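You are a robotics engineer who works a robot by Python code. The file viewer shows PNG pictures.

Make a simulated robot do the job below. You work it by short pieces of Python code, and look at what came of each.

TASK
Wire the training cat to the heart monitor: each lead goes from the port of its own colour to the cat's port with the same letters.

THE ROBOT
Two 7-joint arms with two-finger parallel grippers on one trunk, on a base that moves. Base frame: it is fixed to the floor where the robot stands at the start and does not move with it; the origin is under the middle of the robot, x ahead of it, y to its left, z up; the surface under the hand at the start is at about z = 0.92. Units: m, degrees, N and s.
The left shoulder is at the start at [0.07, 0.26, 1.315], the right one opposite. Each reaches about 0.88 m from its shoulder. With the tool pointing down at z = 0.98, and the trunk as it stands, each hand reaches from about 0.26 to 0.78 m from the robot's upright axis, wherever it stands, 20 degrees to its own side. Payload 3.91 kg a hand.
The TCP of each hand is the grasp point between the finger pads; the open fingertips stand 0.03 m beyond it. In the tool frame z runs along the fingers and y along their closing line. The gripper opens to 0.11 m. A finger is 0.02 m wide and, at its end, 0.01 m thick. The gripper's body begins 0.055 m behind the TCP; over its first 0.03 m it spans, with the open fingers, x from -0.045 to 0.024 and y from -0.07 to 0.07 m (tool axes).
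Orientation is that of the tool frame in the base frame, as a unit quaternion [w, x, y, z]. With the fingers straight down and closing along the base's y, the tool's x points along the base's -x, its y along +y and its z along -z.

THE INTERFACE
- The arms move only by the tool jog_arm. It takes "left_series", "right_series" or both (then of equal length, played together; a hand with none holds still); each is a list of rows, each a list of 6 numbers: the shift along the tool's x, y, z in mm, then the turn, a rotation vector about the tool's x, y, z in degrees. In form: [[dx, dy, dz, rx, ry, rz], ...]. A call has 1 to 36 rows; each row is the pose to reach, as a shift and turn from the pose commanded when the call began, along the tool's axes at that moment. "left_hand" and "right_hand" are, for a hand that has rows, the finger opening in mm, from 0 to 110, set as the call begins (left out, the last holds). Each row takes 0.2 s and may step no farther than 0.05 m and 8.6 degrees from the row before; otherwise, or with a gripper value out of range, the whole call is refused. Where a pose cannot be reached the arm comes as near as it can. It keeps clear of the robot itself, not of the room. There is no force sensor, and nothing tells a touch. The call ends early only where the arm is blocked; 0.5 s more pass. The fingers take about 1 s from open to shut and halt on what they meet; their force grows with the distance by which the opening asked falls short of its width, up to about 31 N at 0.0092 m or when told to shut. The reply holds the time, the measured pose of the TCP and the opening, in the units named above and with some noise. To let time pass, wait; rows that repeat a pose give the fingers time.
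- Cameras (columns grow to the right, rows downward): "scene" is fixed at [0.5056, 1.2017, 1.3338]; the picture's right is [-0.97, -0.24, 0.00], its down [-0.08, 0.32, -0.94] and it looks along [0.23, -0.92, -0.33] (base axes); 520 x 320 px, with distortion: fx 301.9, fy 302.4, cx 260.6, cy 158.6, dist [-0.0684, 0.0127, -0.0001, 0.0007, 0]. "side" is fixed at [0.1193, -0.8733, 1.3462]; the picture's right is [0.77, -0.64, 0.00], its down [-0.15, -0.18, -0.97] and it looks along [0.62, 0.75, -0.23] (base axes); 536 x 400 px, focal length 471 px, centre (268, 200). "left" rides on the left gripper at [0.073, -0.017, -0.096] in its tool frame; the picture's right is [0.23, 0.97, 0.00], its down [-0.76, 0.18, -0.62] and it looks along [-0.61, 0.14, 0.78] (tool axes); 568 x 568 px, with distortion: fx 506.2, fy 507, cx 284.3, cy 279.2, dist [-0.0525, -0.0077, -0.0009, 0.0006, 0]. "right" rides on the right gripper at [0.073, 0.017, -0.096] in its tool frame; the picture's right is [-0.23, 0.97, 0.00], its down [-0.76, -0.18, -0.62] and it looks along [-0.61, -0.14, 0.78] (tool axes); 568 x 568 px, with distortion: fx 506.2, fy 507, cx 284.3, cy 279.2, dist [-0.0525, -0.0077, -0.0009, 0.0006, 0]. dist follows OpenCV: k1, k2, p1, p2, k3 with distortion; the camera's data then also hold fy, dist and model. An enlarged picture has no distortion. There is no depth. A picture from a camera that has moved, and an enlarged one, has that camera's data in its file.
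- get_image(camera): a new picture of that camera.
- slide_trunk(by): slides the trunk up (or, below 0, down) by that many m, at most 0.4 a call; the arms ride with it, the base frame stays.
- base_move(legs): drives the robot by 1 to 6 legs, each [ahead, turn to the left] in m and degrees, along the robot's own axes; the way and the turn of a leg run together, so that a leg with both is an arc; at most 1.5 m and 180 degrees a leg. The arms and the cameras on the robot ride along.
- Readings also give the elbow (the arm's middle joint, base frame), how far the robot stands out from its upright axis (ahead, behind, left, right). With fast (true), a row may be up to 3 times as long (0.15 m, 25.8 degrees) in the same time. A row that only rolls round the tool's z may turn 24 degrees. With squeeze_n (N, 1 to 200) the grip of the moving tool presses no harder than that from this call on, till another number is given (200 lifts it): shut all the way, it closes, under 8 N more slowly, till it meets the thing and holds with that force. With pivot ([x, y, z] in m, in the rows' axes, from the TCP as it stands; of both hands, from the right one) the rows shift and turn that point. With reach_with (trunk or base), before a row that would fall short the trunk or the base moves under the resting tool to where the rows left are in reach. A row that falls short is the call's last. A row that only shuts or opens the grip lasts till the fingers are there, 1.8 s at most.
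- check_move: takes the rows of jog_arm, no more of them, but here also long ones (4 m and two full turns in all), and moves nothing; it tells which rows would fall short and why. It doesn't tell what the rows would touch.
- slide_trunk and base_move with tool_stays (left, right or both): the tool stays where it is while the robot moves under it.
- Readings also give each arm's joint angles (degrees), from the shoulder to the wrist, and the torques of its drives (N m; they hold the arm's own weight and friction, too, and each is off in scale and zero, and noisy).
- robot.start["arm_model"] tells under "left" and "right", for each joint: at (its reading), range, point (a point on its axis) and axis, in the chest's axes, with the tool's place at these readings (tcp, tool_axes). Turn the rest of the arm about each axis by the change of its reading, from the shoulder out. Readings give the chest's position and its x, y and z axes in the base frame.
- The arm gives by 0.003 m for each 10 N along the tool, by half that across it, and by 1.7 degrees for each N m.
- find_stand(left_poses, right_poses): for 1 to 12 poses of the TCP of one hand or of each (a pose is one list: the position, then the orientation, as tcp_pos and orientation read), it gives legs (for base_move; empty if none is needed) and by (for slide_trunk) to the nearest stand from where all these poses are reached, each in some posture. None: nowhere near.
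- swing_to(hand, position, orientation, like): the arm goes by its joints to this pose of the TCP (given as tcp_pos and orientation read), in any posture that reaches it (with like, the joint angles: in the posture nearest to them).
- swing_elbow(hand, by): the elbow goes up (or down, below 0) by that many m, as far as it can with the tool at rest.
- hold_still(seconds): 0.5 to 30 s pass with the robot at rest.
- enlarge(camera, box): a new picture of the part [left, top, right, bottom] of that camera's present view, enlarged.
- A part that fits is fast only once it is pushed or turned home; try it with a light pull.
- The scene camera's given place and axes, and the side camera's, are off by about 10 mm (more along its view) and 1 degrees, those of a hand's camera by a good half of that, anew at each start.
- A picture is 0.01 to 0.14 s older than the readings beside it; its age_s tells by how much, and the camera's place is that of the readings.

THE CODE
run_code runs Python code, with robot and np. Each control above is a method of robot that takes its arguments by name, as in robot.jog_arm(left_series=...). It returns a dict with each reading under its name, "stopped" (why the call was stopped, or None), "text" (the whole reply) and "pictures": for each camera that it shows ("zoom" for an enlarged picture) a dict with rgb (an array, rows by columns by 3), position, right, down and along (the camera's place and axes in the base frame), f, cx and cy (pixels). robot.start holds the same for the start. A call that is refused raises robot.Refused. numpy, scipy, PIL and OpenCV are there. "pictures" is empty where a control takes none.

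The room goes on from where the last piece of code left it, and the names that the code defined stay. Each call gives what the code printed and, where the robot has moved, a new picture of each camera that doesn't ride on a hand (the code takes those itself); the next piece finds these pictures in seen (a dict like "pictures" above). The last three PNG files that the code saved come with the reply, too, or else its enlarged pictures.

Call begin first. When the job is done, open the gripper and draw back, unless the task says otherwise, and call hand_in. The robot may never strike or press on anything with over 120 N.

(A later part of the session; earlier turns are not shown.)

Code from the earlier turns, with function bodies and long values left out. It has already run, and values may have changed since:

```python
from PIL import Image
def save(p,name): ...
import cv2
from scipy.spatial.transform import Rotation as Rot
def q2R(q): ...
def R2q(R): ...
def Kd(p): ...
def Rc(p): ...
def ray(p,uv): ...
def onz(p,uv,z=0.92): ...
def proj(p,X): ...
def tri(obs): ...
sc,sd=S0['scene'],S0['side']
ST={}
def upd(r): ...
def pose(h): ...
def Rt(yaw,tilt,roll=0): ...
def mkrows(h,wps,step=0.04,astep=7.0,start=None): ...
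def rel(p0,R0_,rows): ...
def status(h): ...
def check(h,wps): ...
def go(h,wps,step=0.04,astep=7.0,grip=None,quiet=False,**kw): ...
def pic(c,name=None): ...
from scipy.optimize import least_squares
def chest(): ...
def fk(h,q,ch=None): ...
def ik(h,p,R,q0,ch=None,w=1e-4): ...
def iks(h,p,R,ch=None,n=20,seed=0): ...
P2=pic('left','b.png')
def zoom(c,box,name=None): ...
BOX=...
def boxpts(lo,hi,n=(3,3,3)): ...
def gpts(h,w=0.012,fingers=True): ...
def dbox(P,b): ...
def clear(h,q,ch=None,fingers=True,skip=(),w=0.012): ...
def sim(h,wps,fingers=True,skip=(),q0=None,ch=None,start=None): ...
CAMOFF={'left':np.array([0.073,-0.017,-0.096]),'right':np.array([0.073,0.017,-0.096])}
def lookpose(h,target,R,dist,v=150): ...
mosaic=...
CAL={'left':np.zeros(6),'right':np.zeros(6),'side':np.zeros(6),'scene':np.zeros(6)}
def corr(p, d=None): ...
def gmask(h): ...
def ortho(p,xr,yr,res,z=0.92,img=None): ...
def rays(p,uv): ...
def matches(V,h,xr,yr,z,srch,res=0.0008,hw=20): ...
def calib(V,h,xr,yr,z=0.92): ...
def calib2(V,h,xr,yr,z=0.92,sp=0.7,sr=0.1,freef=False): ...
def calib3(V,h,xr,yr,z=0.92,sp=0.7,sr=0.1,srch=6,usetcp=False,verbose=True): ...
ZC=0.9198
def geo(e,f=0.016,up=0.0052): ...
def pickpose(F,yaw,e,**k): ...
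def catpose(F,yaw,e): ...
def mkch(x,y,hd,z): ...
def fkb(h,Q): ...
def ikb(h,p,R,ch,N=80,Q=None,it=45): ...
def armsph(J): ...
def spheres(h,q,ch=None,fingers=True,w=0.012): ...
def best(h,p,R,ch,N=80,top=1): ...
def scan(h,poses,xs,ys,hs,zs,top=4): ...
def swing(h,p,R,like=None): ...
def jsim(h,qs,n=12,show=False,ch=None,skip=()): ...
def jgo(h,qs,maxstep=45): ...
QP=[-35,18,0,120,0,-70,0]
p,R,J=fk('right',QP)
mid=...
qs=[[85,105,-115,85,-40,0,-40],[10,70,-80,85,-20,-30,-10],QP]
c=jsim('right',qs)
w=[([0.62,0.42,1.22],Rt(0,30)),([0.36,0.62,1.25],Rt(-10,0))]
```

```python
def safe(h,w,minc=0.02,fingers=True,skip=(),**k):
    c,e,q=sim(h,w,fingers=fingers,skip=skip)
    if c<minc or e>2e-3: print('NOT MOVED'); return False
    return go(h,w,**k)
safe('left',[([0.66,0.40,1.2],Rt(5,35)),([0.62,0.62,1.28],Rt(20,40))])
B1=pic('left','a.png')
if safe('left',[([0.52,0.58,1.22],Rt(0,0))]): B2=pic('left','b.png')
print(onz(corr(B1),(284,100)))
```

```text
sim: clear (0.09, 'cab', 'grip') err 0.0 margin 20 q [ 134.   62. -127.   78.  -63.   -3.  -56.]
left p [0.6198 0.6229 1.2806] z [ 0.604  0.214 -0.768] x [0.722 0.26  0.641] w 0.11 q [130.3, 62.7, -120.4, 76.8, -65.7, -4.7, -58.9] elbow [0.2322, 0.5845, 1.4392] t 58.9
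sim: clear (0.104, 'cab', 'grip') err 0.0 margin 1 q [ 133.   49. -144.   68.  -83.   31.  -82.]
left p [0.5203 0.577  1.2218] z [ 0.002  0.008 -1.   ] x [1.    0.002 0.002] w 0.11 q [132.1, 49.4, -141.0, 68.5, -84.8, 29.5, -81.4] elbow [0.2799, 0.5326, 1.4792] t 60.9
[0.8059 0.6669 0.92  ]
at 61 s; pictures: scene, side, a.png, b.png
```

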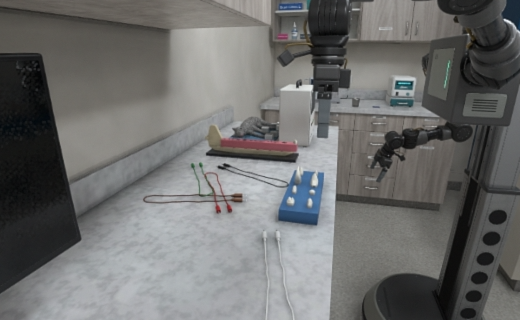

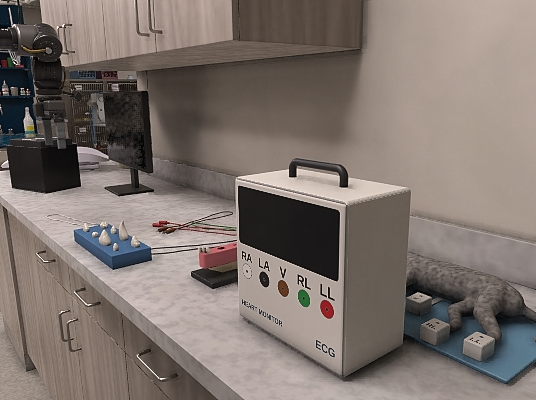

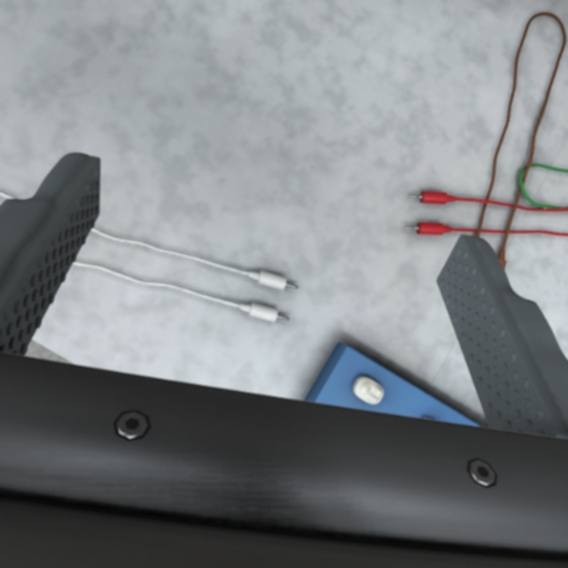

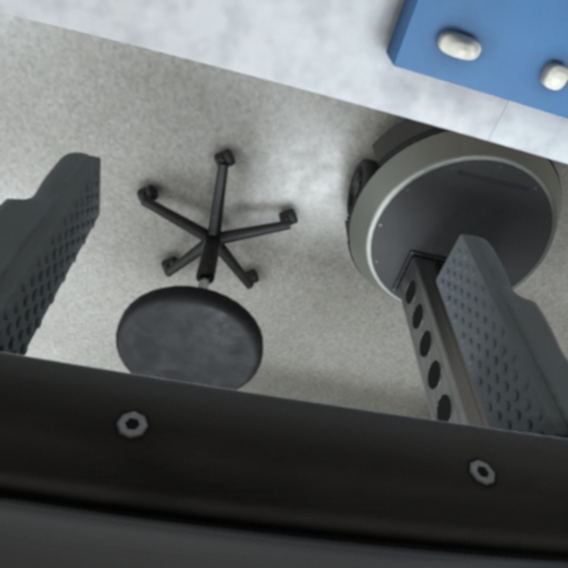

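```python
c=corr(B2)
for u in [(225,157),(148,194),(288,216),(168,268),(250,277)]: print('caster',onz(c,u,0.03))
print('hub',onz(c,(213,238),0.09),'seat',[onz(c,(190,338),z).round(2) for z in (0.45,0.5,0.55)])
print('edge',onz(c,(5,17)),onz(c,(300,90)),onz(c,(568,165)))
print('base',[onz(c,u,0.2).round(3) for u in [(349,235),(375,173),(440,132)]],[onz(c,u,0.1).round(3) for u in [(373,148),(405,120),(348,200)]])
print('block corner',onz(c,(388,52)),onz(c,(394,64),0.95))
print('pc',tri([(sc,(81,238)),(sd,(153,172))]),tri([(sc,(42,54)),(sd,(148,92))]), 'black box',onz(sd,(81,186)),onz(sd,(45,193)))
c=corr(B1); 
for n,u in dict(w1=(272,280),w2=(262,312),w1t=(298,286),w2t=(289,319),brownend=(545,14)).items(): print(n,onz(c,u,0.926))
```

```text
caster [-0.022   0.6288  0.03  ]
caster [-0.1885  0.8283  0.03  ]
caster [-0.1637  0.4154  0.03  ]
caster [-0.4451  0.7455  0.03  ]
caster [-0.417   0.4808  0.03  ]
hub [-0.2537  0.6197  0.09  ] seat [array([-0.31,  0.62,  0.45]), array([-0.26,  0.62,  0.5 ]), array([-0.21,  0.62,  0.55])]
edge [0.4795 0.7866 0.92  ] [0.4762 0.5573 0.92  ] [0.4714 0.3126 0.92  ]
base [array([-0.081,  0.268,  0.2  ]), array([0.106, 0.262, 0.2  ]), array([0.241, 0.151, 0.2  ])] [array([0.127, 0.261, 0.1  ]), array([0.217, 0.209, 0.1  ]), array([-0.033,  0.277,  0.1  ])]
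block corner [0.5203 0.4995 0.92  ] [0.5195 0.4995 0.95  ]
pc (array([0.9409, 0.8333, 1.0238]), [0.0064512590357331655, 0.006451259035733214]) (array([0.9405, 0.8289, 1.3382]), [0.0006255196039121115, 0.0006255196039128394]) black box [0.8065 1.2852 0.92  ] [0.6383 1.2311 0.92  ]
w1 [0.6446 0.5879 0.926 ]
w2 [0.6129 0.5808 0.926 ]
w1t [0.6525 0.5628 0.926 ]
w2t [0.6202 0.5543 0.926 ]
brownend [1.0487 0.4735 0.926 ]
at 61 s; pictures: none, as the robot has not moved
```

```python
BOX['pc']=([0.88,0.78,0.92],[1.12,1.35,1.35]); BOX['counter']=([0.455,-0.73,0],[1.2,2,0.92])
CAST=np.array([[-0.022,0.629],[-0.1885,0.828],[-0.164,0.415],[-0.445,0.7455],[-0.417,0.481]])
def scan(h,poses,xs,ys,hs,zs,top=4):
    out=[]
    for x in xs:
        for y in ys:
            if np.linalg.norm(CAST-[x,y],axis=1).min()<0.355: continue
            for hd in hs:
                for z in zs:
                    ch=mkch(x,y,hd,z); bs=[]
                    for p,R in poses:
                        sh=ch[0]+ch[1]@np.array([0.07,0.26 if h=='left' else -0.26,0])
                        b=best(h,p,R,ch,40) if np.linalg.norm(p-0.19*R[:,2]-sh)<0.69 else (-1,)
                        bs.append(b)
                        if b[0]<0.2: break
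                    out.append((min(b[0] for b in bs),(x,y,hd,z),bs))
    out.sort(key=lambda o:-o[0])
    for o in out[:top]: print('  ',o)
    return out
c=corr(P2); PL={}
for n,(t_,b_) in dict(red1=((101,170),(156,156)),red2=((107,207),(164,190)),brown1=((202,250),(199,194)),brown2=((241,246),(236,192)),
   green1=((505,24),(467,35)),green2=((518,52),(476,61)),black1=((492,111),(474,146)),black2=((518,130),(499,166))).items():
    T=onz(c,t_,0.926);B=onz(c,b_,0.926); a=(T-B)/np.linalg.norm(T-B); PL[n]=(T-0.013*a,np.degrees(np.arctan2(a[1],a[0]))); print(n,PL[n],np.linalg.norm(T-B))
PL['white1']=(np.array([0.649,0.5755,0.926]),-74)
for n in ['red1','green1','black1','white1']:
    print(n); scan('left',[pickpose(PL[n][0],PL[n][1],38)],[0.0,0.13],[-0.2,-0.05,0.1,0.22],[-90,-60,-30,0],[1.2,1.35],3)
def monpose(F,e,roll=0,yaw=-1):
    R=Rot.from_euler('z',yaw,degrees=True).as_matrix()@Rot.from_euler('x',roll,degrees=True).as_matrix()@Rt(0,90-e)
    return np.array(F)-R@geo(e)[0],R
for roll in (0,-40):
    print('mon roll',roll,monpose([0.592,-0.435,1.028],38,roll)[1][:,2]); scan('left',[monpose([0.592,-0.435,1.028],38,roll)],[0.0,0.13],[-0.2,-0.05,0.1,0.22],[-90,-60,-30],[1.25,1.42],5)
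```

```text
red1 (array([0.7926, 0.497 , 0.926 ]), np.float64(118.0444494645291)) 0.047956199707953485
red2 (array([0.7617, 0.4851, 0.926 ]), np.float64(119.68722937971386)) 0.049659108725402336
brown1 (array([0.7466, 0.4149, 0.926 ]), np.float64(-166.6001782274902)) 0.0499822790085654
brown2 (array([0.7564, 0.3831, 0.926 ]), np.float64(-165.225390022325)) 0.048958845437835546
green1 (array([1.0352, 0.1534, 0.926 ]), np.float64(-57.43494780783324)) 0.05149313074959024
green2 (array([1.0056, 0.1373, 0.926 ]), np.float64(-61.982865205679225)) 0.05447932033248272
black1 (array([0.9211, 0.1577, 0.926 ]), np.float64(-21.73720599371602)) 0.04709281633438434
black2 (array([0.9075, 0.1277, 0.926 ]), np.float64(-23.32098428925416)) 0.04887947747992593
red1
   (1.67, (0.13, -0.05, -60, 1.2), [(1.67, 34, 0.1, [-32.0, 105.0, -68.0, 64.0, -50.0, 30.0, 64.0], [0.74, 0.17, 1.25])])
   (1.67, (0.13, -0.05, -30, 1.2), [(1.67, 35, 0.1, [91.0, 24.0, 112.0, 66.0, 29.0, 49.0, 125.0], [0.7, 0.13, 1.2])])
   (1.67, (0.13, 0.1, -90, 1.2), [(1.67, 41, 0.1, [94.0, 93.0, 106.0, 71.0, 25.0, 37.0, 114.0], [0.77, 0.08, 1.19])])
green1
   (1.67, (0.13, 0.1, -60, 1.2), [(1.67, 43, 0.1, [22.0, 104.0, -78.0, 76.0, 20.0, 23.0, -77.0], [0.71, 0.37, 1.26])])
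   (1.67, (0.13, 0.1, -60, 1.35), [(1.67, 37, 0.1, [-29.0, 78.0, -13.0, 58.0, 5.0, 28.0, -98.0], [0.7, 0.37, 1.26])])
   (1.52, (0.13, 0.1, -30, 1.2), [(1.52, 30, 0.1, [90.0, 54.0, -117.0, 58.0, -13.0, 25.0, -92.0], [0.68, 0.42, 1.19])])
black1
   (1.26, (0.0, -0.05, -90, 1.35), [(1.26, 27, 0.075, [138.0, 120.0, 46.0, 29.0, 41.0, -57.0, 38.0], [0.58, 0.03, 1.21])])
   (1.26, (0.0, -0.05, -60, 1.35), [(1.26, 28, 0.075, [51.0, 43.0, 119.0, 65.0, 37.0, -71.0, 49.0], [0.6, -0.01, 1.18])])
   (1.26, (0.0, 0.1, -60, 1.35), [(1.26, 29, 0.075, [67.0, 29.0, 118.0, 77.0, 34.0, -62.0, 45.0], [0.58, 0.02, 1.21])])
white1
   (1.67, (0.0, 0.1, -30, 1.2), [(1.67, 41, 0.1, [39.0, 98.0, -96.0, 56.0, 28.0, 74.0, -100.0], [0.37, 0.63, 1.22])])
   (1.67, (0.13, 0.1, -30, 1.2), [(1.67, 34, 0.1, [34.0, 111.0, -113.0, 80.0, 45.0, 62.0, -104.0], [0.44, 0.64, 1.28])])
   (1.53, (0.13, 0.1, 0, 1.35), [(1.53, 31, 0.1, [71.0, 63.0, -116.0, 59.0, -17.0, 60.0, -141.0], [0.38, 0.68, 1.27])])
mon roll 0 [ 0.7879 -0.0138 -0.6157]
   (1.16, (0.0, 0.1, -60, 1.42), [(1.16, 23, 0.107, [63.0, 0.0, -65.0, 35.0, -25.0, -84.0, -57.0], [0.41, -0.14, 1.26])])
   (0.76, (0.13, 0.1, -60, 1.42), [(0.76, 15, 0.053, [58.0, -7.0, -62.0, 44.0, -29.0, -100.0, -49.0], [0.49, -0.15, 1.23])])
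   (0.69, (0.0, -0.2, -30, 1.42), [(0.69, 14, 0.079, [48.0, 9.0, -72.0, 88.0, -21.0, -101.0, -68.0], [0.46, -0.13, 1.18])])
   (0.53, (0.0, 0.1, -60, 1.25), [(0.53, 11, 0.073, [74.0, -1.0, -39.0, 40.0, -71.0, -104.0, -34.0], [0.42, -0.16, 1.17])])
   (0.4, (0.0, -0.05, -30, 1.25), [(0.4, 8, 0.099, [65.0, -15.0, -56.0, 61.0, -29.0, -103.0, -75.0], [0.42, -0.13, 1.11])])
mon roll -40 [ 0.781  -0.4094 -0.4716]
   (1.74, (0.0, 0.1, -60, 1.42), [(1.74, 35, 0.112, [48.0, 12.0, -72.0, 63.0, 44.0, -71.0, -82.0], [0.45, -0.05, 1.18])])
   (1.27, (0.0, -0.2, -30, 1.42), [(1.27, 25, 0.13, [21.0, 5.0, -54.0, 96.0, 59.0, -53.0, -136.0], [0.32, -0.08, 1.07])])
   (1.14, (0.0, -0.05, -30, 1.42), [(1.14, 23, 0.094, [60.0, -0.0, -97.0, 69.0, 5.0, -71.0, -40.0], [0.46, -0.05, 1.23])])
   (1.13, (0.0, -0.05, -30, 1.25), [(1.13, 23, 0.068, [66.0, 0.0, -67.0, 84.0, -43.0, -86.0, -22.0], [0.48, -0.06, 1.1])])
   (0.83, (0.0, 0.1, -60, 1.25), [(0.83, 21, 0.05, [61.0, 21.0, -59.0, 85.0, -21.0, -94.0, -38.0], [0.52, -0.06, 1.09])])
at 61 s; pictures: none, as the robot has not moved
```

```python
BOX['rear']=([-1.5,-1.6,0],[-0.56,-0.4,2.2]); BOX['stool']=([-0.46,0.41,0],[-0.05,0.83,0.58])
def bpose(): return np.array(ST['robot x, y, heading'],float)
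def legpath(legs,b=None):
    x,y,hd=bpose() if b is None else b; out=[(x,y,hd)]
    for d,t in legs:
        n=int(max(1,abs(d)/0.03,abs(t)/6))
        for i in range(n):
            hm=np.radians(hd+t/n/2); x+=d/n*np.cos(hm); y+=d/n*np.sin(hm); hd+=t/n; out.append((x,y,hd))
    return out
def bsim(legs,stays=False,skip=()):
    z=ST['chest position'][2]; worst=(9,); q=np.array(ST['left_joint angles']); p0,R0_=pose('left'); em=0
    for x,y,hd in legpath(legs):
        ch=mkch(x,y,hd,z)
        if stays:
            q,e=ik('left',p0,R0_,q,ch); em=max(em,e)
        worst=min(worst,clear('left',q,ch,w=ST['left_gripper_width'],skip=skip)+('L',round(hd)),clear('right',ST['right_joint angles'],ch,w=0.11)+('R',round(hd)),
                  (round(float(np.linalg.norm(CAST-[x,y],axis=1).min()-0.31),3),'caster'),(round(0.455-x-0.285,3),'base-counter'))
    print('bsim',worst,'end',np.round([x,y,hd],3),'err',round(em,4),'q',q.round(0)); return worst[0] if em<2e-3 else -1
def bplan(tx,ty,th,lo=-125,hi=-5):
    x,y,hd=bpose(); D=np.array([tx-x,ty-y]); C=[]
    if np.linalg.norm(D)<0.012: return [[0,float(th-hd)]]
    hs=sorted(set([float(hd),float(th)]+list(np.arange(lo,hi+1,10.))))
    for h1 in hs:
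        for h2 in hs:
            if abs(h1-h2)<8: continue
            M=np.array([[np.cos(np.radians(h)),np.sin(np.radians(h))] for h in(h1,h2)]).T; d=np.linalg.solve(M,D)
            mid=np.array([x,y])+M[:,0]*d[0]
            if mid[0]>max(0.135,x,tx) or mid[0]<-0.12 or np.linalg.norm(CAST-mid,axis=1).min()<0.35: continue
            legs=[[0,h1-hd],[d[0],0],[0,h2-h1],[d[1],0],[0,th-h2]]
            legs=[[float(a),float(b)] for a,b in legs if abs(a)>0.006 or abs(b)>0.5]
            C.append((np.abs(d).sum()+0.004*sum(abs(l[1]) for l in legs)+0.02*len(legs),legs))
    C.sort(key=lambda c:c[0]); return C[0][1]
def drive(legs,stays=False,minc=0.02,skip=()):
    print('legs',np.round(legs,3).tolist())
    if bsim(legs,stays,skip)<minc: print('NOT MOVED'); return False
    r=upd(robot.base_move(legs=legs,**({'tool_stays':'left'} if stays else {}))); print('base',bpose(),ST['chest position']); status('left'); return not r.get('stopped')
def trunk(z,stays=True):
    r=upd(robot.slide_trunk(by=float(z-ST['chest position'][2]),**({'tool_stays':'left'} if stays else {}))); print('chest',ST['chest position']); status('left')
safe('left',[([0.55,0.45,1.25],Rt(0,35)),([0.56,0.34,1.27],Rt(0,60))])
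legs=bplan(0.12,0.06,-60); print(legs); bsim(legs); bsim(legs,True)
```

```text
sim: clear (0.142, 'cab', 'grip') err 0.0 margin 6 q [ 134.   56. -124.  133.  -57.  -38.  -21.]
left p [0.5604 0.3413 1.2697] z [ 0.866  0.006 -0.5  ] x [0.5   0.006 0.866] w 0.11 q [131.8, 56.4, -120.8, 132.8, -59.7, -37.7, -20.8] elbow [0.25, 0.564, 1.4648] t 63.3
[[0.12583373036525985, 0.0], [0.0, -84.9], [-0.06004812241380162, 0.0], [0.0, 25.0]]
bsim (-0.078, 'cab', 'upper', 'L', -61) end [  0.12   0.06 -60.  ] err 0 q [ 132.   56. -121.  133.  -60.  -38.  -21.]
bsim (-0.001, 'cab', 'grip', 'L', -36) end [  0.12   0.06 -60.  ] err 0.5748 q [ 169.   21. -146.  143.  -83.   40.   54.]
at 63 s; pictures: scene, side
```

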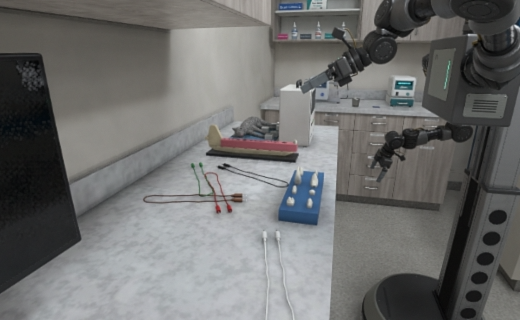

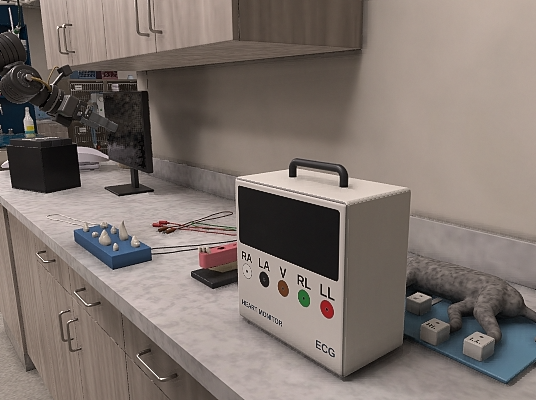

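```python
upd(robot.swing_elbow(hand='left',by=-0.22)); status('left')
legs=[[0.09,0],[0,-60],[-0.0,0]]
legs=bplan(0.12,0.06,-60); print(legs); bsim(legs)
```

```text
left p [0.5613 0.3409 1.2692] z [ 0.866  0.005 -0.5  ] x [0.5   0.004 0.866] w 0.11 q [103.7, 59.2, -80.5, 132.8, -82.0, -37.6, -20.8] elbow [0.2819, 0.5695, 1.3812] t 64.9
[[0.12583373036525985, 0.0], [0.0, -84.9], [-0.06004812241380162, 0.0], [0.0, 25.0]]
bsim (-0.024, 'cab', 'fore', 'L', -60) end [  0.12   0.06 -60.  ] err 0 q [104.  59. -80. 133. -82. -38. -21.]
at 65 s; pictures: scene, side
```

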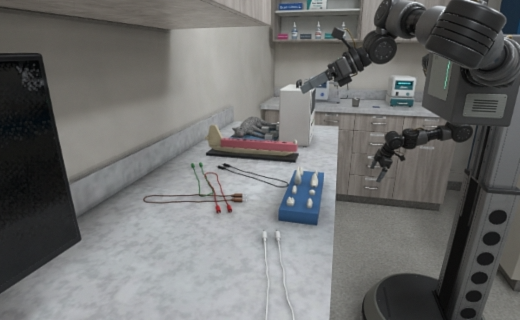

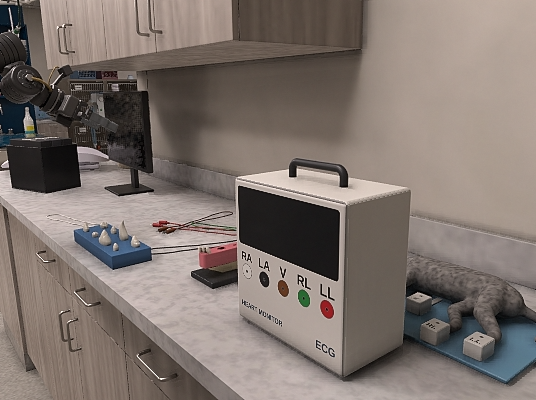

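```python
safe('left',[([0.50,0.62,1.29],Rt(35,55))])
trunk(1.22,stays=False)
legs=[[0.12,0],[0,-60]]
bsim(legs)
```

```text
sim: clear (0.205, 'cab', 'grip') err 0.0 margin 1 q [ 144.   80. -120.  114.  -83.  -33.  -30.]
left p [0.5019 0.62   1.2912] z [ 0.673  0.464 -0.576] x [0.472 0.329 0.818] w 0.11 q [135.8, 81.0, -110.9, 113.5, -83.8, -33.2, -31.4] elbow [0.138, 0.6286, 1.3801] t 67.2
chest [-0.0013, 0.0004, 1.2198]
left p [0.5018 0.6214 1.186 ] z [ 0.671  0.466 -0.577] x [0.473 0.33  0.817] w 0.11 q [139.4, 80.7, -114.9, 113.5, -83.3, -32.8, -31.3] elbow [0.1369, 0.6261, 1.2799] t 69.0
bsim (0.012, 'cab', 'fore', 'L', -54) end [  0.119   0.    -60.1  ] err 0 q [ 139.   81. -115.  114.  -83.  -33.  -31.]
at 69 s; pictures: scene, side
```

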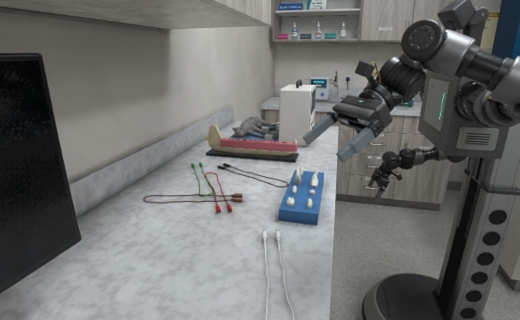

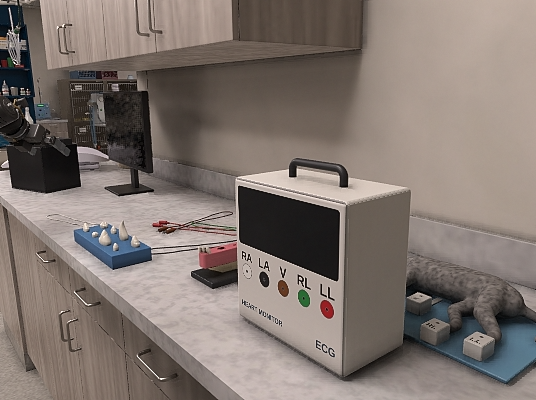

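```python
def fam(h,p,R,ch,N=150,minsc=0.3):
    o=best(h,p,R,ch,N,top=N)
    if o==(-1,): print('none'); return []
    keep=[]
    for b in o:
        if b[0]>=minsc and all(np.abs(np.array(b[3])-k[3]).max()>25 for k in keep): keep.append(b)
    for k in keep: print('  ',k)
    return keep
ch=mkch(0.12,0,-60,1.22)
print('red');k=fam('left',*pickpose(PL['red1'][0],PL['red1'][1],38),ch)
print('red2');k=fam('left',*pickpose(PL['red2'][0],PL['red2'][1],38),ch)
ch=mkch(0.0,0.06,-60,1.42)
print('mon');k=fam('left',*monpose([0.592,-0.435,1.028],38,-35),ch)
print('B');k=fam('left',*pickpose([0.65,-0.13,0.926],0,30),ch)
```

```text
red
   (1.67, 34, 0.1, [84.0, 58.0, 113.0, 73.0, 30.0, 37.0, 121.0], [0.76, 0.09, 1.19])
   (1.32, 26, 0.1, [105.0, 62.0, 121.0, 75.0, -6.0, 39.0, 98.0], [0.76, 0.11, 1.24])
   (1.3, 26, 0.094, [-40.0, 105.0, -52.0, 66.0, -58.0, 27.0, 65.0], [0.73, 0.2, 1.27])
   (1.07, 21, 0.074, [62.0, 56.0, 104.0, 65.0, 63.0, 25.0, 143.0], [0.75, 0.1, 1.13])
   (0.97, 19, 0.092, [129.0, 71.0, 128.0, 70.0, -45.0, 33.0, 74.0], [0.74, 0.17, 1.27])
red2
   (1.67, 34, 0.1, [90.0, 56.0, 113.0, 82.0, 22.0, 34.0, 116.0], [0.76, 0.07, 1.21])
   (1.41, 28, 0.1, [108.0, 60.0, 119.0, 82.0, -7.0, 35.0, 100.0], [0.76, 0.1, 1.26])
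   (1.2, 25, 0.072, [134.0, 68.0, 122.0, 79.0, -42.0, 29.0, 80.0], [0.74, 0.17, 1.29])
   (1.18, 29, 0.071, [-37.0, 109.0, -58.0, 77.0, -52.0, 26.0, 74.0], [0.73, 0.19, 1.29])
   (1.13, 28, 0.068, [66.0, 53.0, 105.0, 76.0, 56.0, 24.0, 135.0], [0.75, 0.07, 1.13])
   (0.38, 8, 0.089, [3.0, 102.0, -72.0, 70.0, -76.0, 12.0, 61.0], [0.71, 0.25, 1.27])
   (0.35, 7, 0.078, [163.0, 75.0, 117.0, 74.0, -67.0, 19.0, 66.0], [0.72, 0.23, 1.28])
mon
   (1.39, 28, 0.105, [46.0, 15.0, -74.0, 70.0, 56.0, -77.0, -96.0], [0.46, -0.07, 1.17])
   (1.25, 32, 0.075, [51.0, 21.0, -81.0, 75.0, 33.0, -83.0, -69.0], [0.49, -0.07, 1.2])
   (1.16, 24, 0.07, [70.0, 17.0, -95.0, 69.0, -60.0, -74.0, 28.0], [0.5, -0.13, 1.29])
   (0.93, 31, 0.056, [55.0, 23.0, -82.0, 77.0, 4.0, -84.0, -42.0], [0.51, -0.07, 1.22])
   (0.92, 18, 0.138, [33.0, -4.0, -31.0, 67.0, 66.0, -46.0, -140.0], [0.34, -0.09, 1.12])
   (0.88, 34, 0.053, [62.0, 21.0, -84.0, 74.0, -41.0, -81.0, 2.0], [0.51, -0.1, 1.25])
   (0.83, 17, 0.117, [80.0, 8.0, -120.0, 67.0, -67.0, -56.0, 54.0], [0.47, -0.18, 1.34])
B
   (0.74, 15, 0.076, [42.0, 47.0, -94.0, 99.0, 4.0, -100.0, -50.0], [0.57, 0.1, 1.21])
   (0.71, 14, 0.076, [34.0, 46.0, -75.0, 98.0, -28.0, -101.0, -31.0], [0.56, 0.11, 1.19])
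   (0.69, 14, 0.076, [49.0, 45.0, -111.0, 97.0, 35.0, -101.0, -68.0], [0.58, 0.07, 1.22])
   (0.61, 12, 0.074, [29.0, 42.0, -61.0, 95.0, -54.0, -103.0, -16.0], [0.54, 0.11, 1.17])
   (0.35, 7, 0.049, [56.0, 36.0, -134.0, 91.0, 77.0, -107.0, -93.0], [0.56, 0.01, 1.23])
at 69 s; pictures: none, as the robot has not moved
```

```python
def toppose(F,yaw,flip=False,z=None):
    a=np.array([np.cos(np.radians(yaw)),np.sin(np.radians(yaw)),0]); c=np.array(F)-0.0125*a
    return np.array([c[0],c[1],(ZC+0.001+0.03) if z is None else z]),Rt(yaw+(180 if flip else 0),0)
for st in [(0.12,0,-60,1.22),(0.12,0.15,-60,1.22),(0.12,0.12,-35,1.22)]:
    ch=mkch(*st); print(st)
    for n,P_ in dict(red=toppose(*PL['red1']),redf=toppose(*PL['red1'],True),place=toppose([0.80,0.24,0.926],-50),placef=toppose([0.80,0.24,0.926],-50,True),pick=pickpose([0.80,0.24,0.926],-50,38)).items():
        o=best('left',*P_,ch,100,top=100); o=[b for b in o if b!=-1 and b[3][2]<0 and b[3][0]>20]
        print('  ',n,o[:1])
```

```text
(0.12, 0, -60, 1.22)
   red [(1.23, 25, 0.105, [54.0, 122.0, -111.0, 66.0, -45.0, 36.0, 43.0], [0.6, 0.37, 1.32])]
   redf [(1.29, 26, 0.083, [43.0, 121.0, -116.0, 70.0, -26.0, 41.0, -124.0], [0.61, 0.35, 1.34])]
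   place [(1.28, 26, 0.085, [50.0, 121.0, -83.0, 105.0, -58.0, 12.0, -91.0], [0.61, 0.35, 1.33])]
   placef [(1.03, 25, 0.062, [39.0, 122.0, -82.0, 106.0, -47.0, 14.0, 92.0], [0.62, 0.33, 1.36])]
   pick [(0.28, 6, 0.017, [24.0, 111.0, -141.0, 102.0, 77.0, 8.0, -86.0], [0.66, 0.31, 1.32])]
(0.12, 0.15, -60, 1.22)
   red [(1.12, 22, 0.098, [55.0, 125.0, -92.0, 94.0, -57.0, 17.0, 62.0], [0.59, 0.52, 1.33])]
   redf [(1.12, 22, 0.102, [57.0, 125.0, -92.0, 93.0, -59.0, 16.0, -119.0], [0.59, 0.52, 1.32])]
   place [(0.74, 23, 0.044, [25.0, 110.0, -51.0, 114.0, -61.0, 7.0, -67.0], [0.68, 0.43, 1.33])]
   placef [(0.8, 16, 0.069, [37.0, 107.0, -57.0, 113.0, -68.0, 6.0, 112.0], [0.68, 0.44, 1.3])]
   pick [(0.28, 19, 0.017, [21.0, 115.0, -111.0, 125.0, 51.0, -8.0, -98.0], [0.66, 0.45, 1.34])]
(0.12, 0.12, -35, 1.22)
   red []
   redf []
   place [(0.74, 15, 0.079, [116.0, 60.0, -132.0, 99.0, -69.0, 9.0, -68.0], [0.67, 0.44, 1.29])]
   placef [(0.45, 9, 0.097, [110.0, 62.0, -122.0, 99.0, -75.0, 7.0, 110.0], [0.67, 0.44, 1.27])]
   pick [(0.28, 23, 0.017, [22.0, 97.0, -57.0, 121.0, -3.0, -13.0, -95.0], [0.55, 0.6, 1.24])]
at 69 s; pictures: none, as the robot has not moved
```

```python
ch=mkch(0.12,0,-60,1.22)
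qh,e=ik('left',np.array([0.76,0.42,1.10]),Rt(60,25),np.array([54,115,-105,75,-45,25,10.]),ch); print(qh,e,clear('left',qh,ch,w=0.11))
c=jsim('left',[qh])
if c>0.03 and jgo('left',[qh]):
    drive([[0.12,0],[0,-60]])
    C1=pic('left','a.png')
```

```text
[ 36.2252 145.7702 -84.2086 109.2048 -50.4234   5.2603   6.8357] 1.6753952081710423e-06 (0.039, 'cab', 'fore')
jsim (0.05, 'counter', 'grip') self 0.234 lo [-0.2   0.24  0.88] hi [0.53 0.81 1.53]
left p [-0.0437  0.7654  1.0968] z [-0.212  0.363 -0.907] x [-0.454  0.785  0.421] w 0.11 q [36.0, 145.7, -84.3, 108.9, -50.1, 5.6, 6.6] elbow [-0.1016, 0.4994, 1.4605] t 74.6
legs [[0.12, 0.0], [0.0, -60.0]]
bsim (0.039, 'cab', 'fore', 'L', -60) end [  0.119   0.    -60.1  ] err 0 q [ 36. 146. -84. 109. -50.   6.   7.]
base [  0.1244   0.0008 -58.7   ] [0.122, 0.0008, 1.2181]
left p [0.7508 0.4356 1.0969] z [ 0.2    0.368 -0.908] x [0.436 0.797 0.419] w 0.11 q [36.1, 145.8, -84.4, 109.1, -50.1, 5.5, 6.7] elbow [0.4943, 0.346, 1.4565] t 78.5
at 78 s; pictures: scene, side, a.png
```

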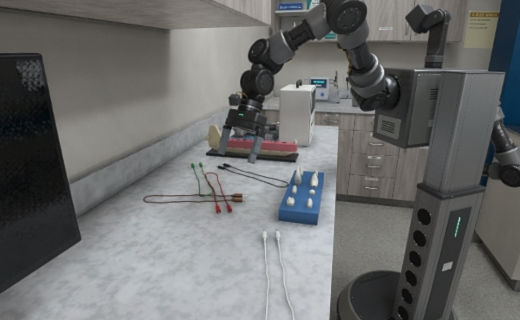

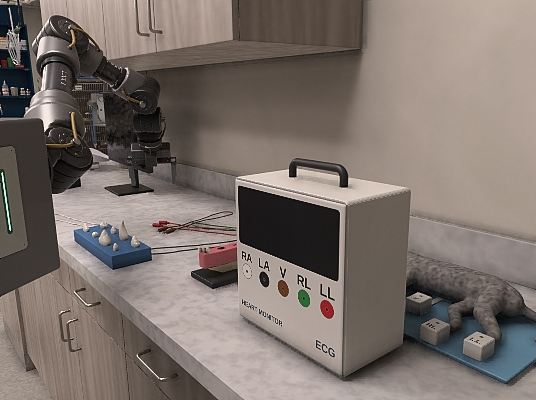

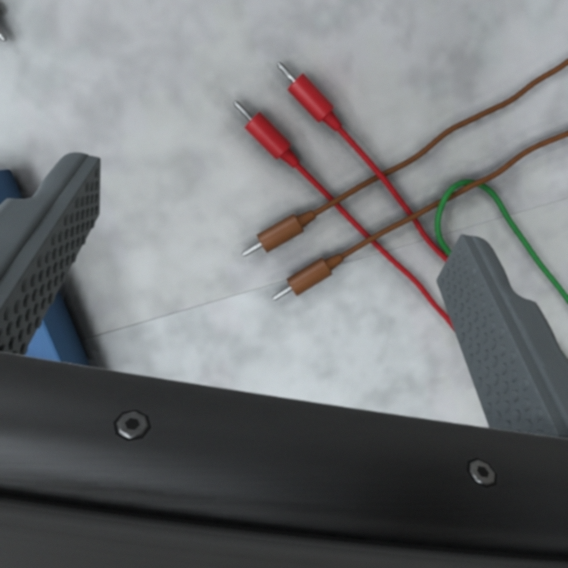

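```python
c=corr(C1)
for n,(t_,b_) in dict(red1=((279,63),(339,129)),red2=((235,102),(297,166)),brown1=((243,255),(316,213)),brown2=((273,299),(342,257))).items():
    T=onz(c,t_,0.926);B=onz(c,b_,0.926); a=(T-B)/np.linalg.norm(T-B); print(n,T-0.013*a,np.degrees(np.arctan2(a[1],a[0])),np.linalg.norm(T-B),PL[n][0])
Z=zoom('left',[225,50,355,180],'a.png'); print(Z['f'],Z['cx'],Z['cy'])
Z2=zoom('left',[310,140,510,280],'b.png')
```

```text
red1 [0.7948 0.4977 0.926 ] 117.87709361932366 0.049949815931524824 [0.7926 0.497  0.926 ]
red2 [0.7649 0.4846 0.926 ] 118.33371478435598 0.05026117465996476 [0.7617 0.4851 0.926 ]
brown1 [0.7491 0.4136 0.926 ] -167.24549861299747 0.050739427734003834 [0.7466 0.4149 0.926 ]
brown2 [0.7583 0.3818 0.926 ] -165.53292404300652 0.04998721566235073 [0.7564 0.3831 0.926 ]
2174.5 259.5 993.8
at 78 s; pictures: a.png, b.png
```

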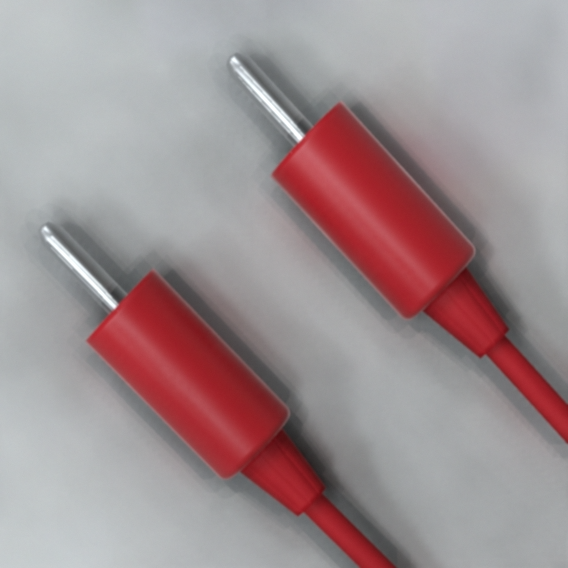

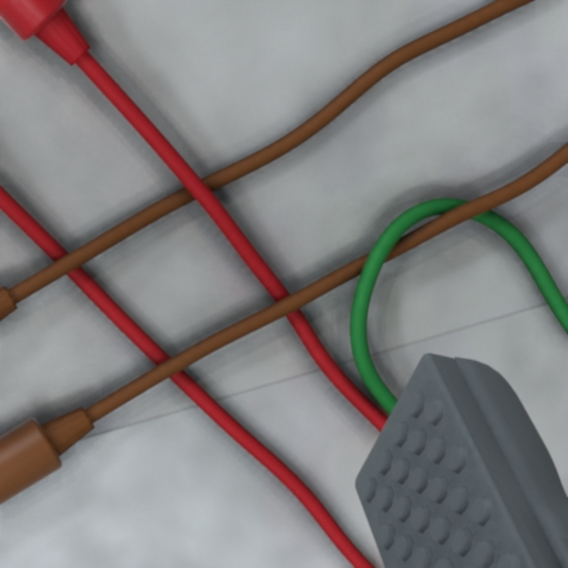

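```python
from scipy.ndimage import map_coordinates, gaussian_filter
DIM=dict(r=0.0065,L=0.026,rp=0.0016,Lp=0.014,Lb=0.010)
def contour(F,a,C,dim=None,parts=('side','front','pin','tip','boot'),smin=0):
    d=dim or DIM; a=a/np.linalg.norm(a); v=C-F; h=v@a; w=v-h*a; D=np.linalg.norm(w); w=w/D; n=np.cross(a,w)
    P=[];N=[];T=[]
    def sides(r,ss,t):
        c=r/D; s=np.sqrt(1-c*c)
        for sg in(1,-1):
            m=c*w+sg*s*n
            for x in ss: P.append(F+a*x+r*m);N.append(m);T.append(t)
    if 'side' in parts: sides(d['r'],-np.linspace(0.0015,d['L']-0.003-smin,10),'side')
    hid=max(0,-h)/D*d['r']
    if 'pin' in parts: sides(d['rp'],np.linspace(hid+0.001,d['Lp']-d['rp']-0.0005,7),'pin')
    if 'front' in parts:
        for th in np.radians([-65,-55,-45,-35,-25,25,35,45,55,65]):
            m=np.cos(th)*w+np.sin(th)*n; P.append(F+d['r']*m); N.append(a); T.append('front')
    if 'tip' in parts:
        c0=F+a*(d['Lp']-d['rp']); l=(C-c0)/np.linalg.norm(C-c0); u=a-(a@l)*l; u/=np.linalg.norm(u)
        for th in np.radians([-50,-25,0,25,50]):
            m=np.cos(th)*u+np.sin(th)*n; P.append(c0+d['rp']*m);N.append(m);T.append('tip')
    return np.array(P),np.array(N),np.array(T)
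def edges(p,P,N,rng):
    uv=proj(p,P); nn=proj(p,P+N*1e-4)-uv; nn/=np.linalg.norm(nn,axis=1)[:,None]
    if 'sm' not in p: p['sm']=gaussian_filter(p['rgb'].astype(float),(1.0,1.0,0))
    ts=np.arange(-rng-1,rng+1.01,0.5); tg=np.c_[-nn[:,1],nn[:,0]]; G=0
    for k in(-2,0,2):
        X=uv[:,None]+nn[:,None]*ts[None,:,None]+k*tg[:,None]
        G=G+np.stack([map_coordinates(p['sm'][...,c],[X[...,1],X[...,0]],order=1,mode='nearest') for c in range(3)],-1)/3
    g=np.linalg.norm(G[:,2:]-G[:,:-2],axis=2); ts=ts[1:-1]; gw=g*np.exp(-0.5*(ts/(rng*0.9))**2); i=gw[:,1:-1].argmax(1)+1; k=np.arange(len(P))
    m,o,q=g[k,i-1],g[k,i],g[k,i+1]; off=ts[i]+0.5*np.clip(0.5*(m-q)/(m-2*o+q-1e-9),-1,1)
    H,W=p['rgb'].shape[:2]; ins=(uv[:,0]>3)&(uv[:,0]<W-4)&(uv[:,1]>3)&(uv[:,1]<H-4)
    return uv+nn*off[:,None],nn,np.clip(o/6,0,1)*ins
def fitplug(views,par,x0,rngs=(14,8,4,3),prior=None,**kw):
    x=np.array(x0,float)
    for rng in rngs:
        F,a,dim=par(x); E=[]
        for p in views:
            P,N,T=contour(F,a,p['position'],dim,**kw); E.append(edges(p,P,N,rng))
        def f(x):
            F,a,dim=par(x); out=[]
            for p,(e,nn,w) in zip(views,E):
                P,N,T=contour(F,a,p['position'],dim,**kw); out.append(((proj(p,P)-e)*nn).sum(1)*w)
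            if prior is not None: out.append(prior(x))
            return np.concatenate(out)
        s=least_squares(f,x,loss='cauchy',f_scale=max(0.7,rng/4),x_scale=1e-3,diff_step=None); x=s.x
    return x,float(np.median(np.abs(s.fun)))
def overlay(p,F,a,dim=None,extra=(),**kw):
    im=p['rgb'].copy(); P,N,T=contour(F,a,p['position'],dim,**kw)
    for u in proj(p,P): cv2.circle(im,(int(round(u[0])),int(round(u[1]))),1,(255,255,0),-1)
    for X in extra:
        u=proj(p,X)[0]; cv2.drawMarker(im,(int(round(u[0])),int(round(u[1]))),(0,255,255),cv2.MARKER_CROSS,12,1)
    return im
def hv(yaw): return np.array([np.cos(yaw),np.sin(yaw),0])
zc_=corr(Z); im=None
for F0,y0 in [([0.7948,0.4977],118),([0.7649,0.4846],118.3)]:
    def par(x): return np.array([x[0],x[1],ZC+x[3]]),hv(x[2]),dict(DIM,r=x[3],rp=x[4],Lp=x[5])
    x,e=fitplug([zc_],par,[*F0,np.radians(y0),0.0065,0.0016,0.014]); print(x[:2],np.degrees(x[2]),x[3:]*1000,e)
    F,a,d=par(x); im=overlay(dict(zc_,rgb=zc_['rgb'] if im is None else im),F,a,d,extra=[F-a*0.026+[0,0,0.0],F-a*0.036])
Image.fromarray(im).save('a.png')
```

```text
[0.7948 0.4976] 118.25893133617627 [ 6.431  -0.0039 13.3741] 0.2621918917348483
code34:8: RuntimeWarning: invalid value encountered in sqrt
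  c=r/D; s=np.sqrt(1-c*c)
[0.7649 0.4843] 119.10791439154937 [ 6.2158  0.5716 13.667 ] 0.2668805311194018
at 78 s; pictures: a.png
```

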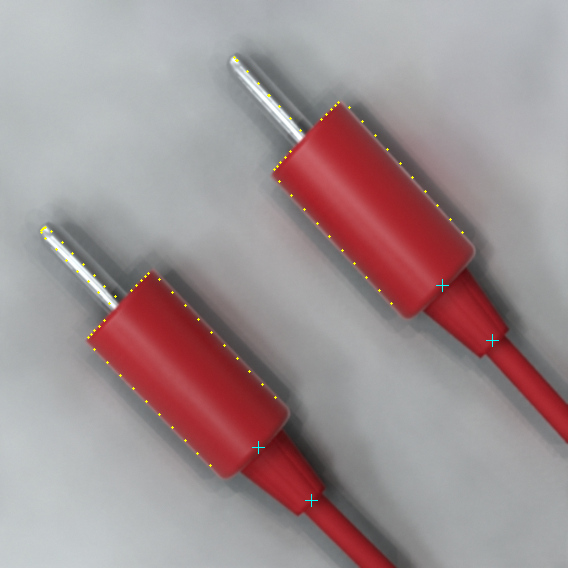

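```python
DIM.update(rp=0.0015)
def nomtool(p,h='left'):
    # tool pose implied by the picture's own (nominal) camera data
    s=1 if h=='right' else -1
    M=np.array([[-0.2265*s,0.974,0],[-0.7607,-0.177*s,-0.6242],[-0.608,-0.1415*s,0.7812]]).T
    U,_,Vt=np.linalg.svd(M); R=Rc(p)@(U@Vt).T
    return np.array(p['position'])-R@CAMOFF[h],R
def intool(p):
    t,R=nomtool(p); q=corr(p); q['position']=R.T@(q['position']-t)
    for k in('right','down','along'): q[k]=R.T@q[k]
    return q
def fingerov(p,w):
    q=intool(p); im=p['rgb'].copy()
    for s in(1,-1):
        L=[[(0.01,s*w/2,0.0),(0.01,s*w/2,0.03),(-0.01,s*w/2,0.03),(-0.01,s*w/2,0.0)],[(0.01,s*w/2,0.03),(0.01,s*(w/2+0.01),0.03),(0.01,s*(w/2+0.01),0.005)]]
        for l in L: cv2.polylines(im,[np.round(proj(q,l)*16).astype(np.int32)],False,(255,255,0),1,cv2.LINE_AA,4)
    return im
def grip(w,n=1,**k): 
    upd(robot.jog_arm(left_series=[[0]*6]*n,left_hand=w,**k)); return ST['left_gripper_width']
Fa=zoom('left',[0,130,160,290]); Fb=zoom('left',[400,200,560,360])
print(grip(22)); upd(robot.hold_still(seconds=0.5)); w=ST['left_gripper_width']
Fc=zoom('left',[180,130,380,330])
Image.fromarray(np.hstack([fingerov(Fa,0.11),fingerov(Fb,0.11)])).save('a.png'); Image.fromarray(fingerov(Fc,w)).save('b.png'); print(w)
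```

```text
0.0217
0.0217
at 80 s; pictures: scene, side, a.png, b.png
```

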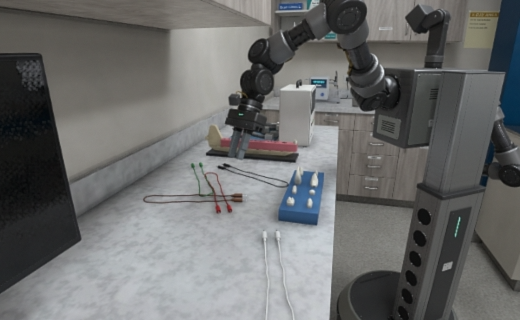

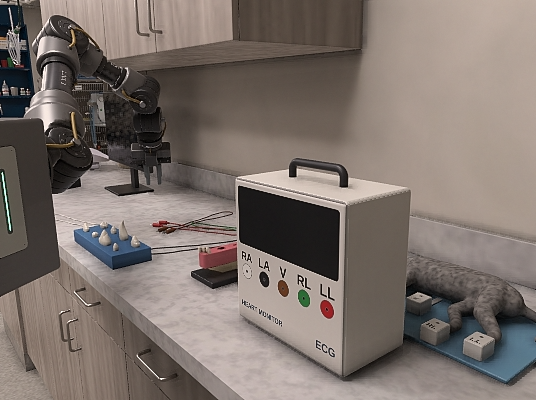

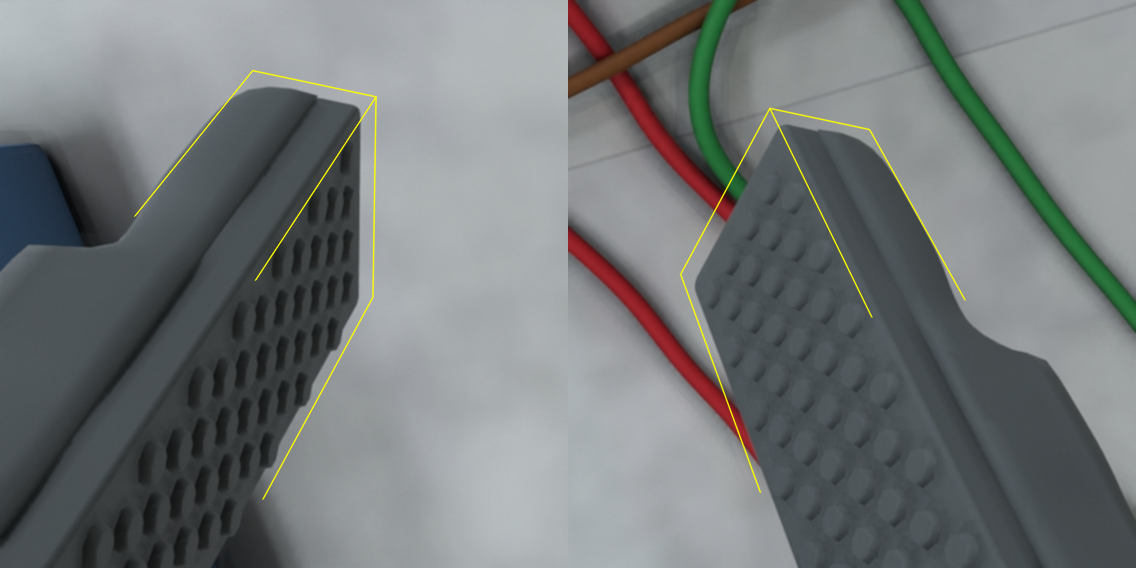

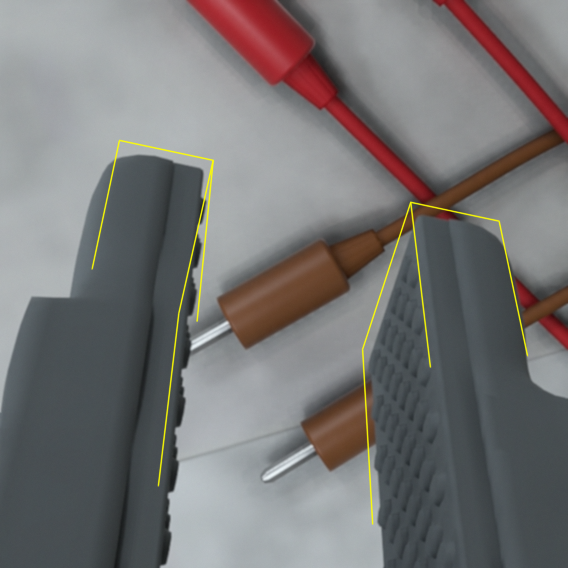

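```python
obs=[(Fa,0.11,-1,1,(359,107)),(Fa,0.11,-1,-1,(358,300)),(Fb,0.11,1,1,(216,125)),(Fb,0.11,1,-1,(127,285)),(Fc,0.0217,-1,1,(203,169)),(Fc,0.0217,1,1,(421,215)),(Fc,0.0217,1,-1,(371,360))]
c0=CAL['left'].copy()
def f(x):
    CAL['left']=np.r_[c0[:3],x[:3]]; o=[]
    for p,w,s,sx,uv in obs: o+=list(proj(intool(p),[sx*x[4],s*(w/2+x[3]),0.03])[0]-uv)
    return np.array(o)
s=least_squares(f,np.r_[c0[3:],0.001,0.0098],x_scale=1e-3); print(s.x*1000,s.fun.round(1),c0[3:]*1000)
CAL['left']=c0
```

```text
[  0.4118  -2.8501 -12.1211   0.9936   9.6847] [ 0.1  0.2 -0.7  2.5 -0.4 -1.   0.6 -0.1  0.   0.2 -0.9  0.1  1.5 -2.5] [  0.5116  -1.7086 -13.3547]
at 80 s; pictures: none, as the robot has not moved
```

```python
CAL['left']=np.r_[np.radians([0.04,0.075,-0.28]),0.00045,-0.00285,-0.0122]
def geo(e,f=0.016,up=0.0058):
    e=np.radians(e); a=np.array([np.sin(e),0,np.cos(e)]); u=np.array([np.cos(e),0,-np.sin(e)])
    return np.array([-0.01,0,0.03])+f*a+up*u,a
def zoomat(cam,X,size,last=None):
    p=corr(pic(cam)); u=proj(p,X)[0]; H,W=p['rgb'].shape[:2]; sy=size*H/W
    l=np.clip(u[0]-size/2,0,W-size); t=np.clip(u[1]-sy/2,0,H-sy)
    return zoom(cam,[l,t,l+size,t+sy])
def locate(F0,yaw0,rngs=(24,12,6,3),name=None):
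    F0=np.array([F0[0],F0[1],ZC+0.0065]); c=corr(pic('left')); d=np.linalg.norm(F0-c['position'])
    Z=zoomat('left',F0-0.008*hv(np.radians(yaw0)),max(110,0.075/d*506)); zc_=corr(Z)
    par=lambda x:(np.array([x[0],x[1],ZC+0.0065]),hv(x[2]),DIM)
    x,e=fitplug([zc_],par,[F0[0],F0[1],np.radians(yaw0)],rngs,parts=('side','front')); F,a,_=par(x)
    im=overlay(zc_,F,a,parts=('side','front'),extra=[F+a*DIM['Lp'],F-a*0.036])
    if name: Image.fromarray(im).save(name)
    print('plug',F,round(np.degrees(x[2]),1),'res',round(e,2)); return F,np.degrees(x[2]),im
def now(): return nomtool(pic('left'))
def fine(wps,step=0.01,astep=3,settle=1,**kw):
    # move relative to where the picture data say that the tool is
    st=now(); rows=mkrows('left',wps,step,astep,start=st); rows+=[rows[-1]]*settle
    r=upd(robot.jog_arm(left_series=rel(*st,rows),**kw)); p,R=now()
    er=(p-rows[-1][0])*1000; print('fine err mm',er.round(1),'deg',np.degrees(Rot.from_matrix(R@rows[-1][1].T).as_rotvec()).round(2),'w',ST['left_gripper_width']); return er
F,yaw=np.array([0.7948,0.4976,0.926]),118.3
p,R=toppose(F,yaw)
if safe('left',[(p+[0,0,0.035],R)],minc=0.02):
    print(clear('left',ST['left_joint angles']))
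    F,yaw,im=locate(F,yaw,name='a.png'); pic('left','b.png')
```

```text
sim: clear (0.036, 'counter', 'grip') err 0.0 margin 5 q [  53.  124. -100.   65.  -58.   35.   37.]
left p [0.8042 0.4853 0.986 ] z [-0.002 -0.003 -1.   ] x [-0.472  0.882 -0.002] w 0.0217 q [52.4, 123.2, -100.4, 64.8, -57.2, 35.3, 37.0] elbow [0.5869, 0.3761, 1.3232] t 82.4
(0.037, 'counter', 'grip')
plug [0.7937 0.4991 0.9263] 119.0 res 0.59
at 82 s; pictures: scene, side, a.png, b.png
```

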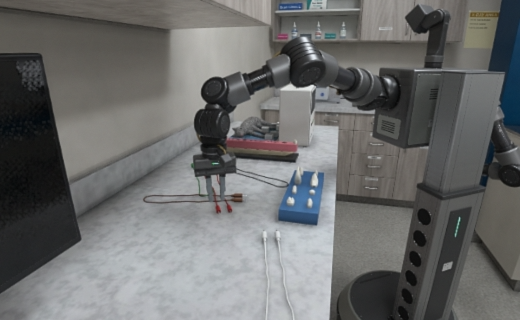

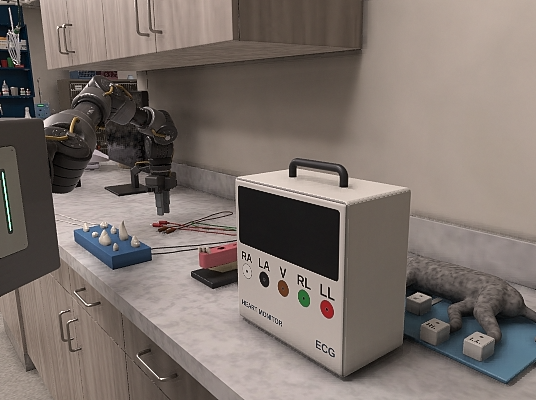

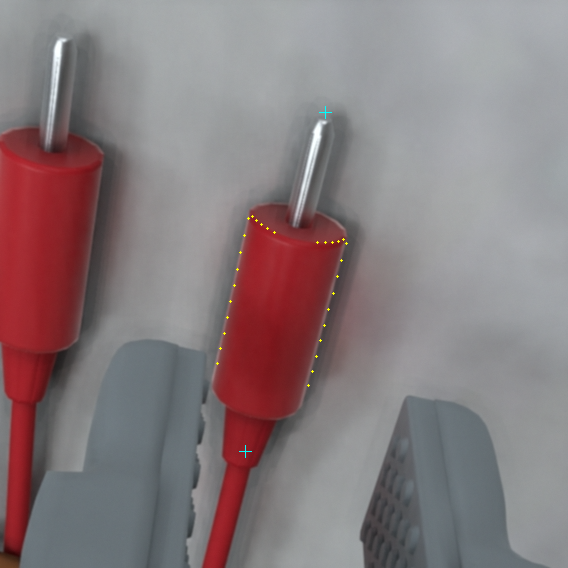

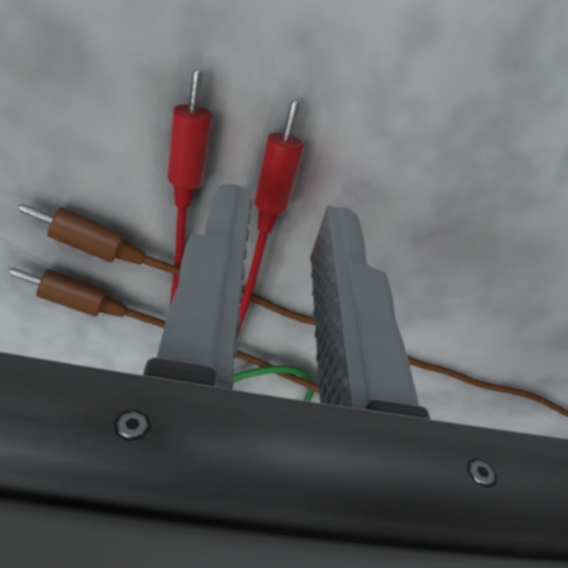

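```python
DIM['Lp']=0.0135
p,R=toppose(F,yaw)
fine([(p+[0,0,0.018],R)]); er=fine([(p+[0,0,0.015],R)]); er=fine([(p,R)],step=0.005)
a=zoom('left',[180,110,380,310])
print(grip(0,n=2,squeeze_n=20)); upd(robot.hold_still(seconds=0.5)); print(ST['left_gripper_width'], now()[0]-p)
b=zoom('left',[180,110,380,310]); mosaic([a,b],'a.png',2,0.8)
```

```text
fine err mm [-0.6 -1.4 -1.7] deg [0.06 0.07 0.07] w 0.0217
fine err mm [ 0.1 -0.9  1.8] deg [0.12 0.09 0.03] w 0.0217
fine err mm [0.6 1.8 0.4] deg [ 0.13 -0.39 -0.07] w 0.0217
0.0117
0.0117 [ 0.0006  0.0018 -0.0002]
at 87 s; pictures: scene, side, a.png
```

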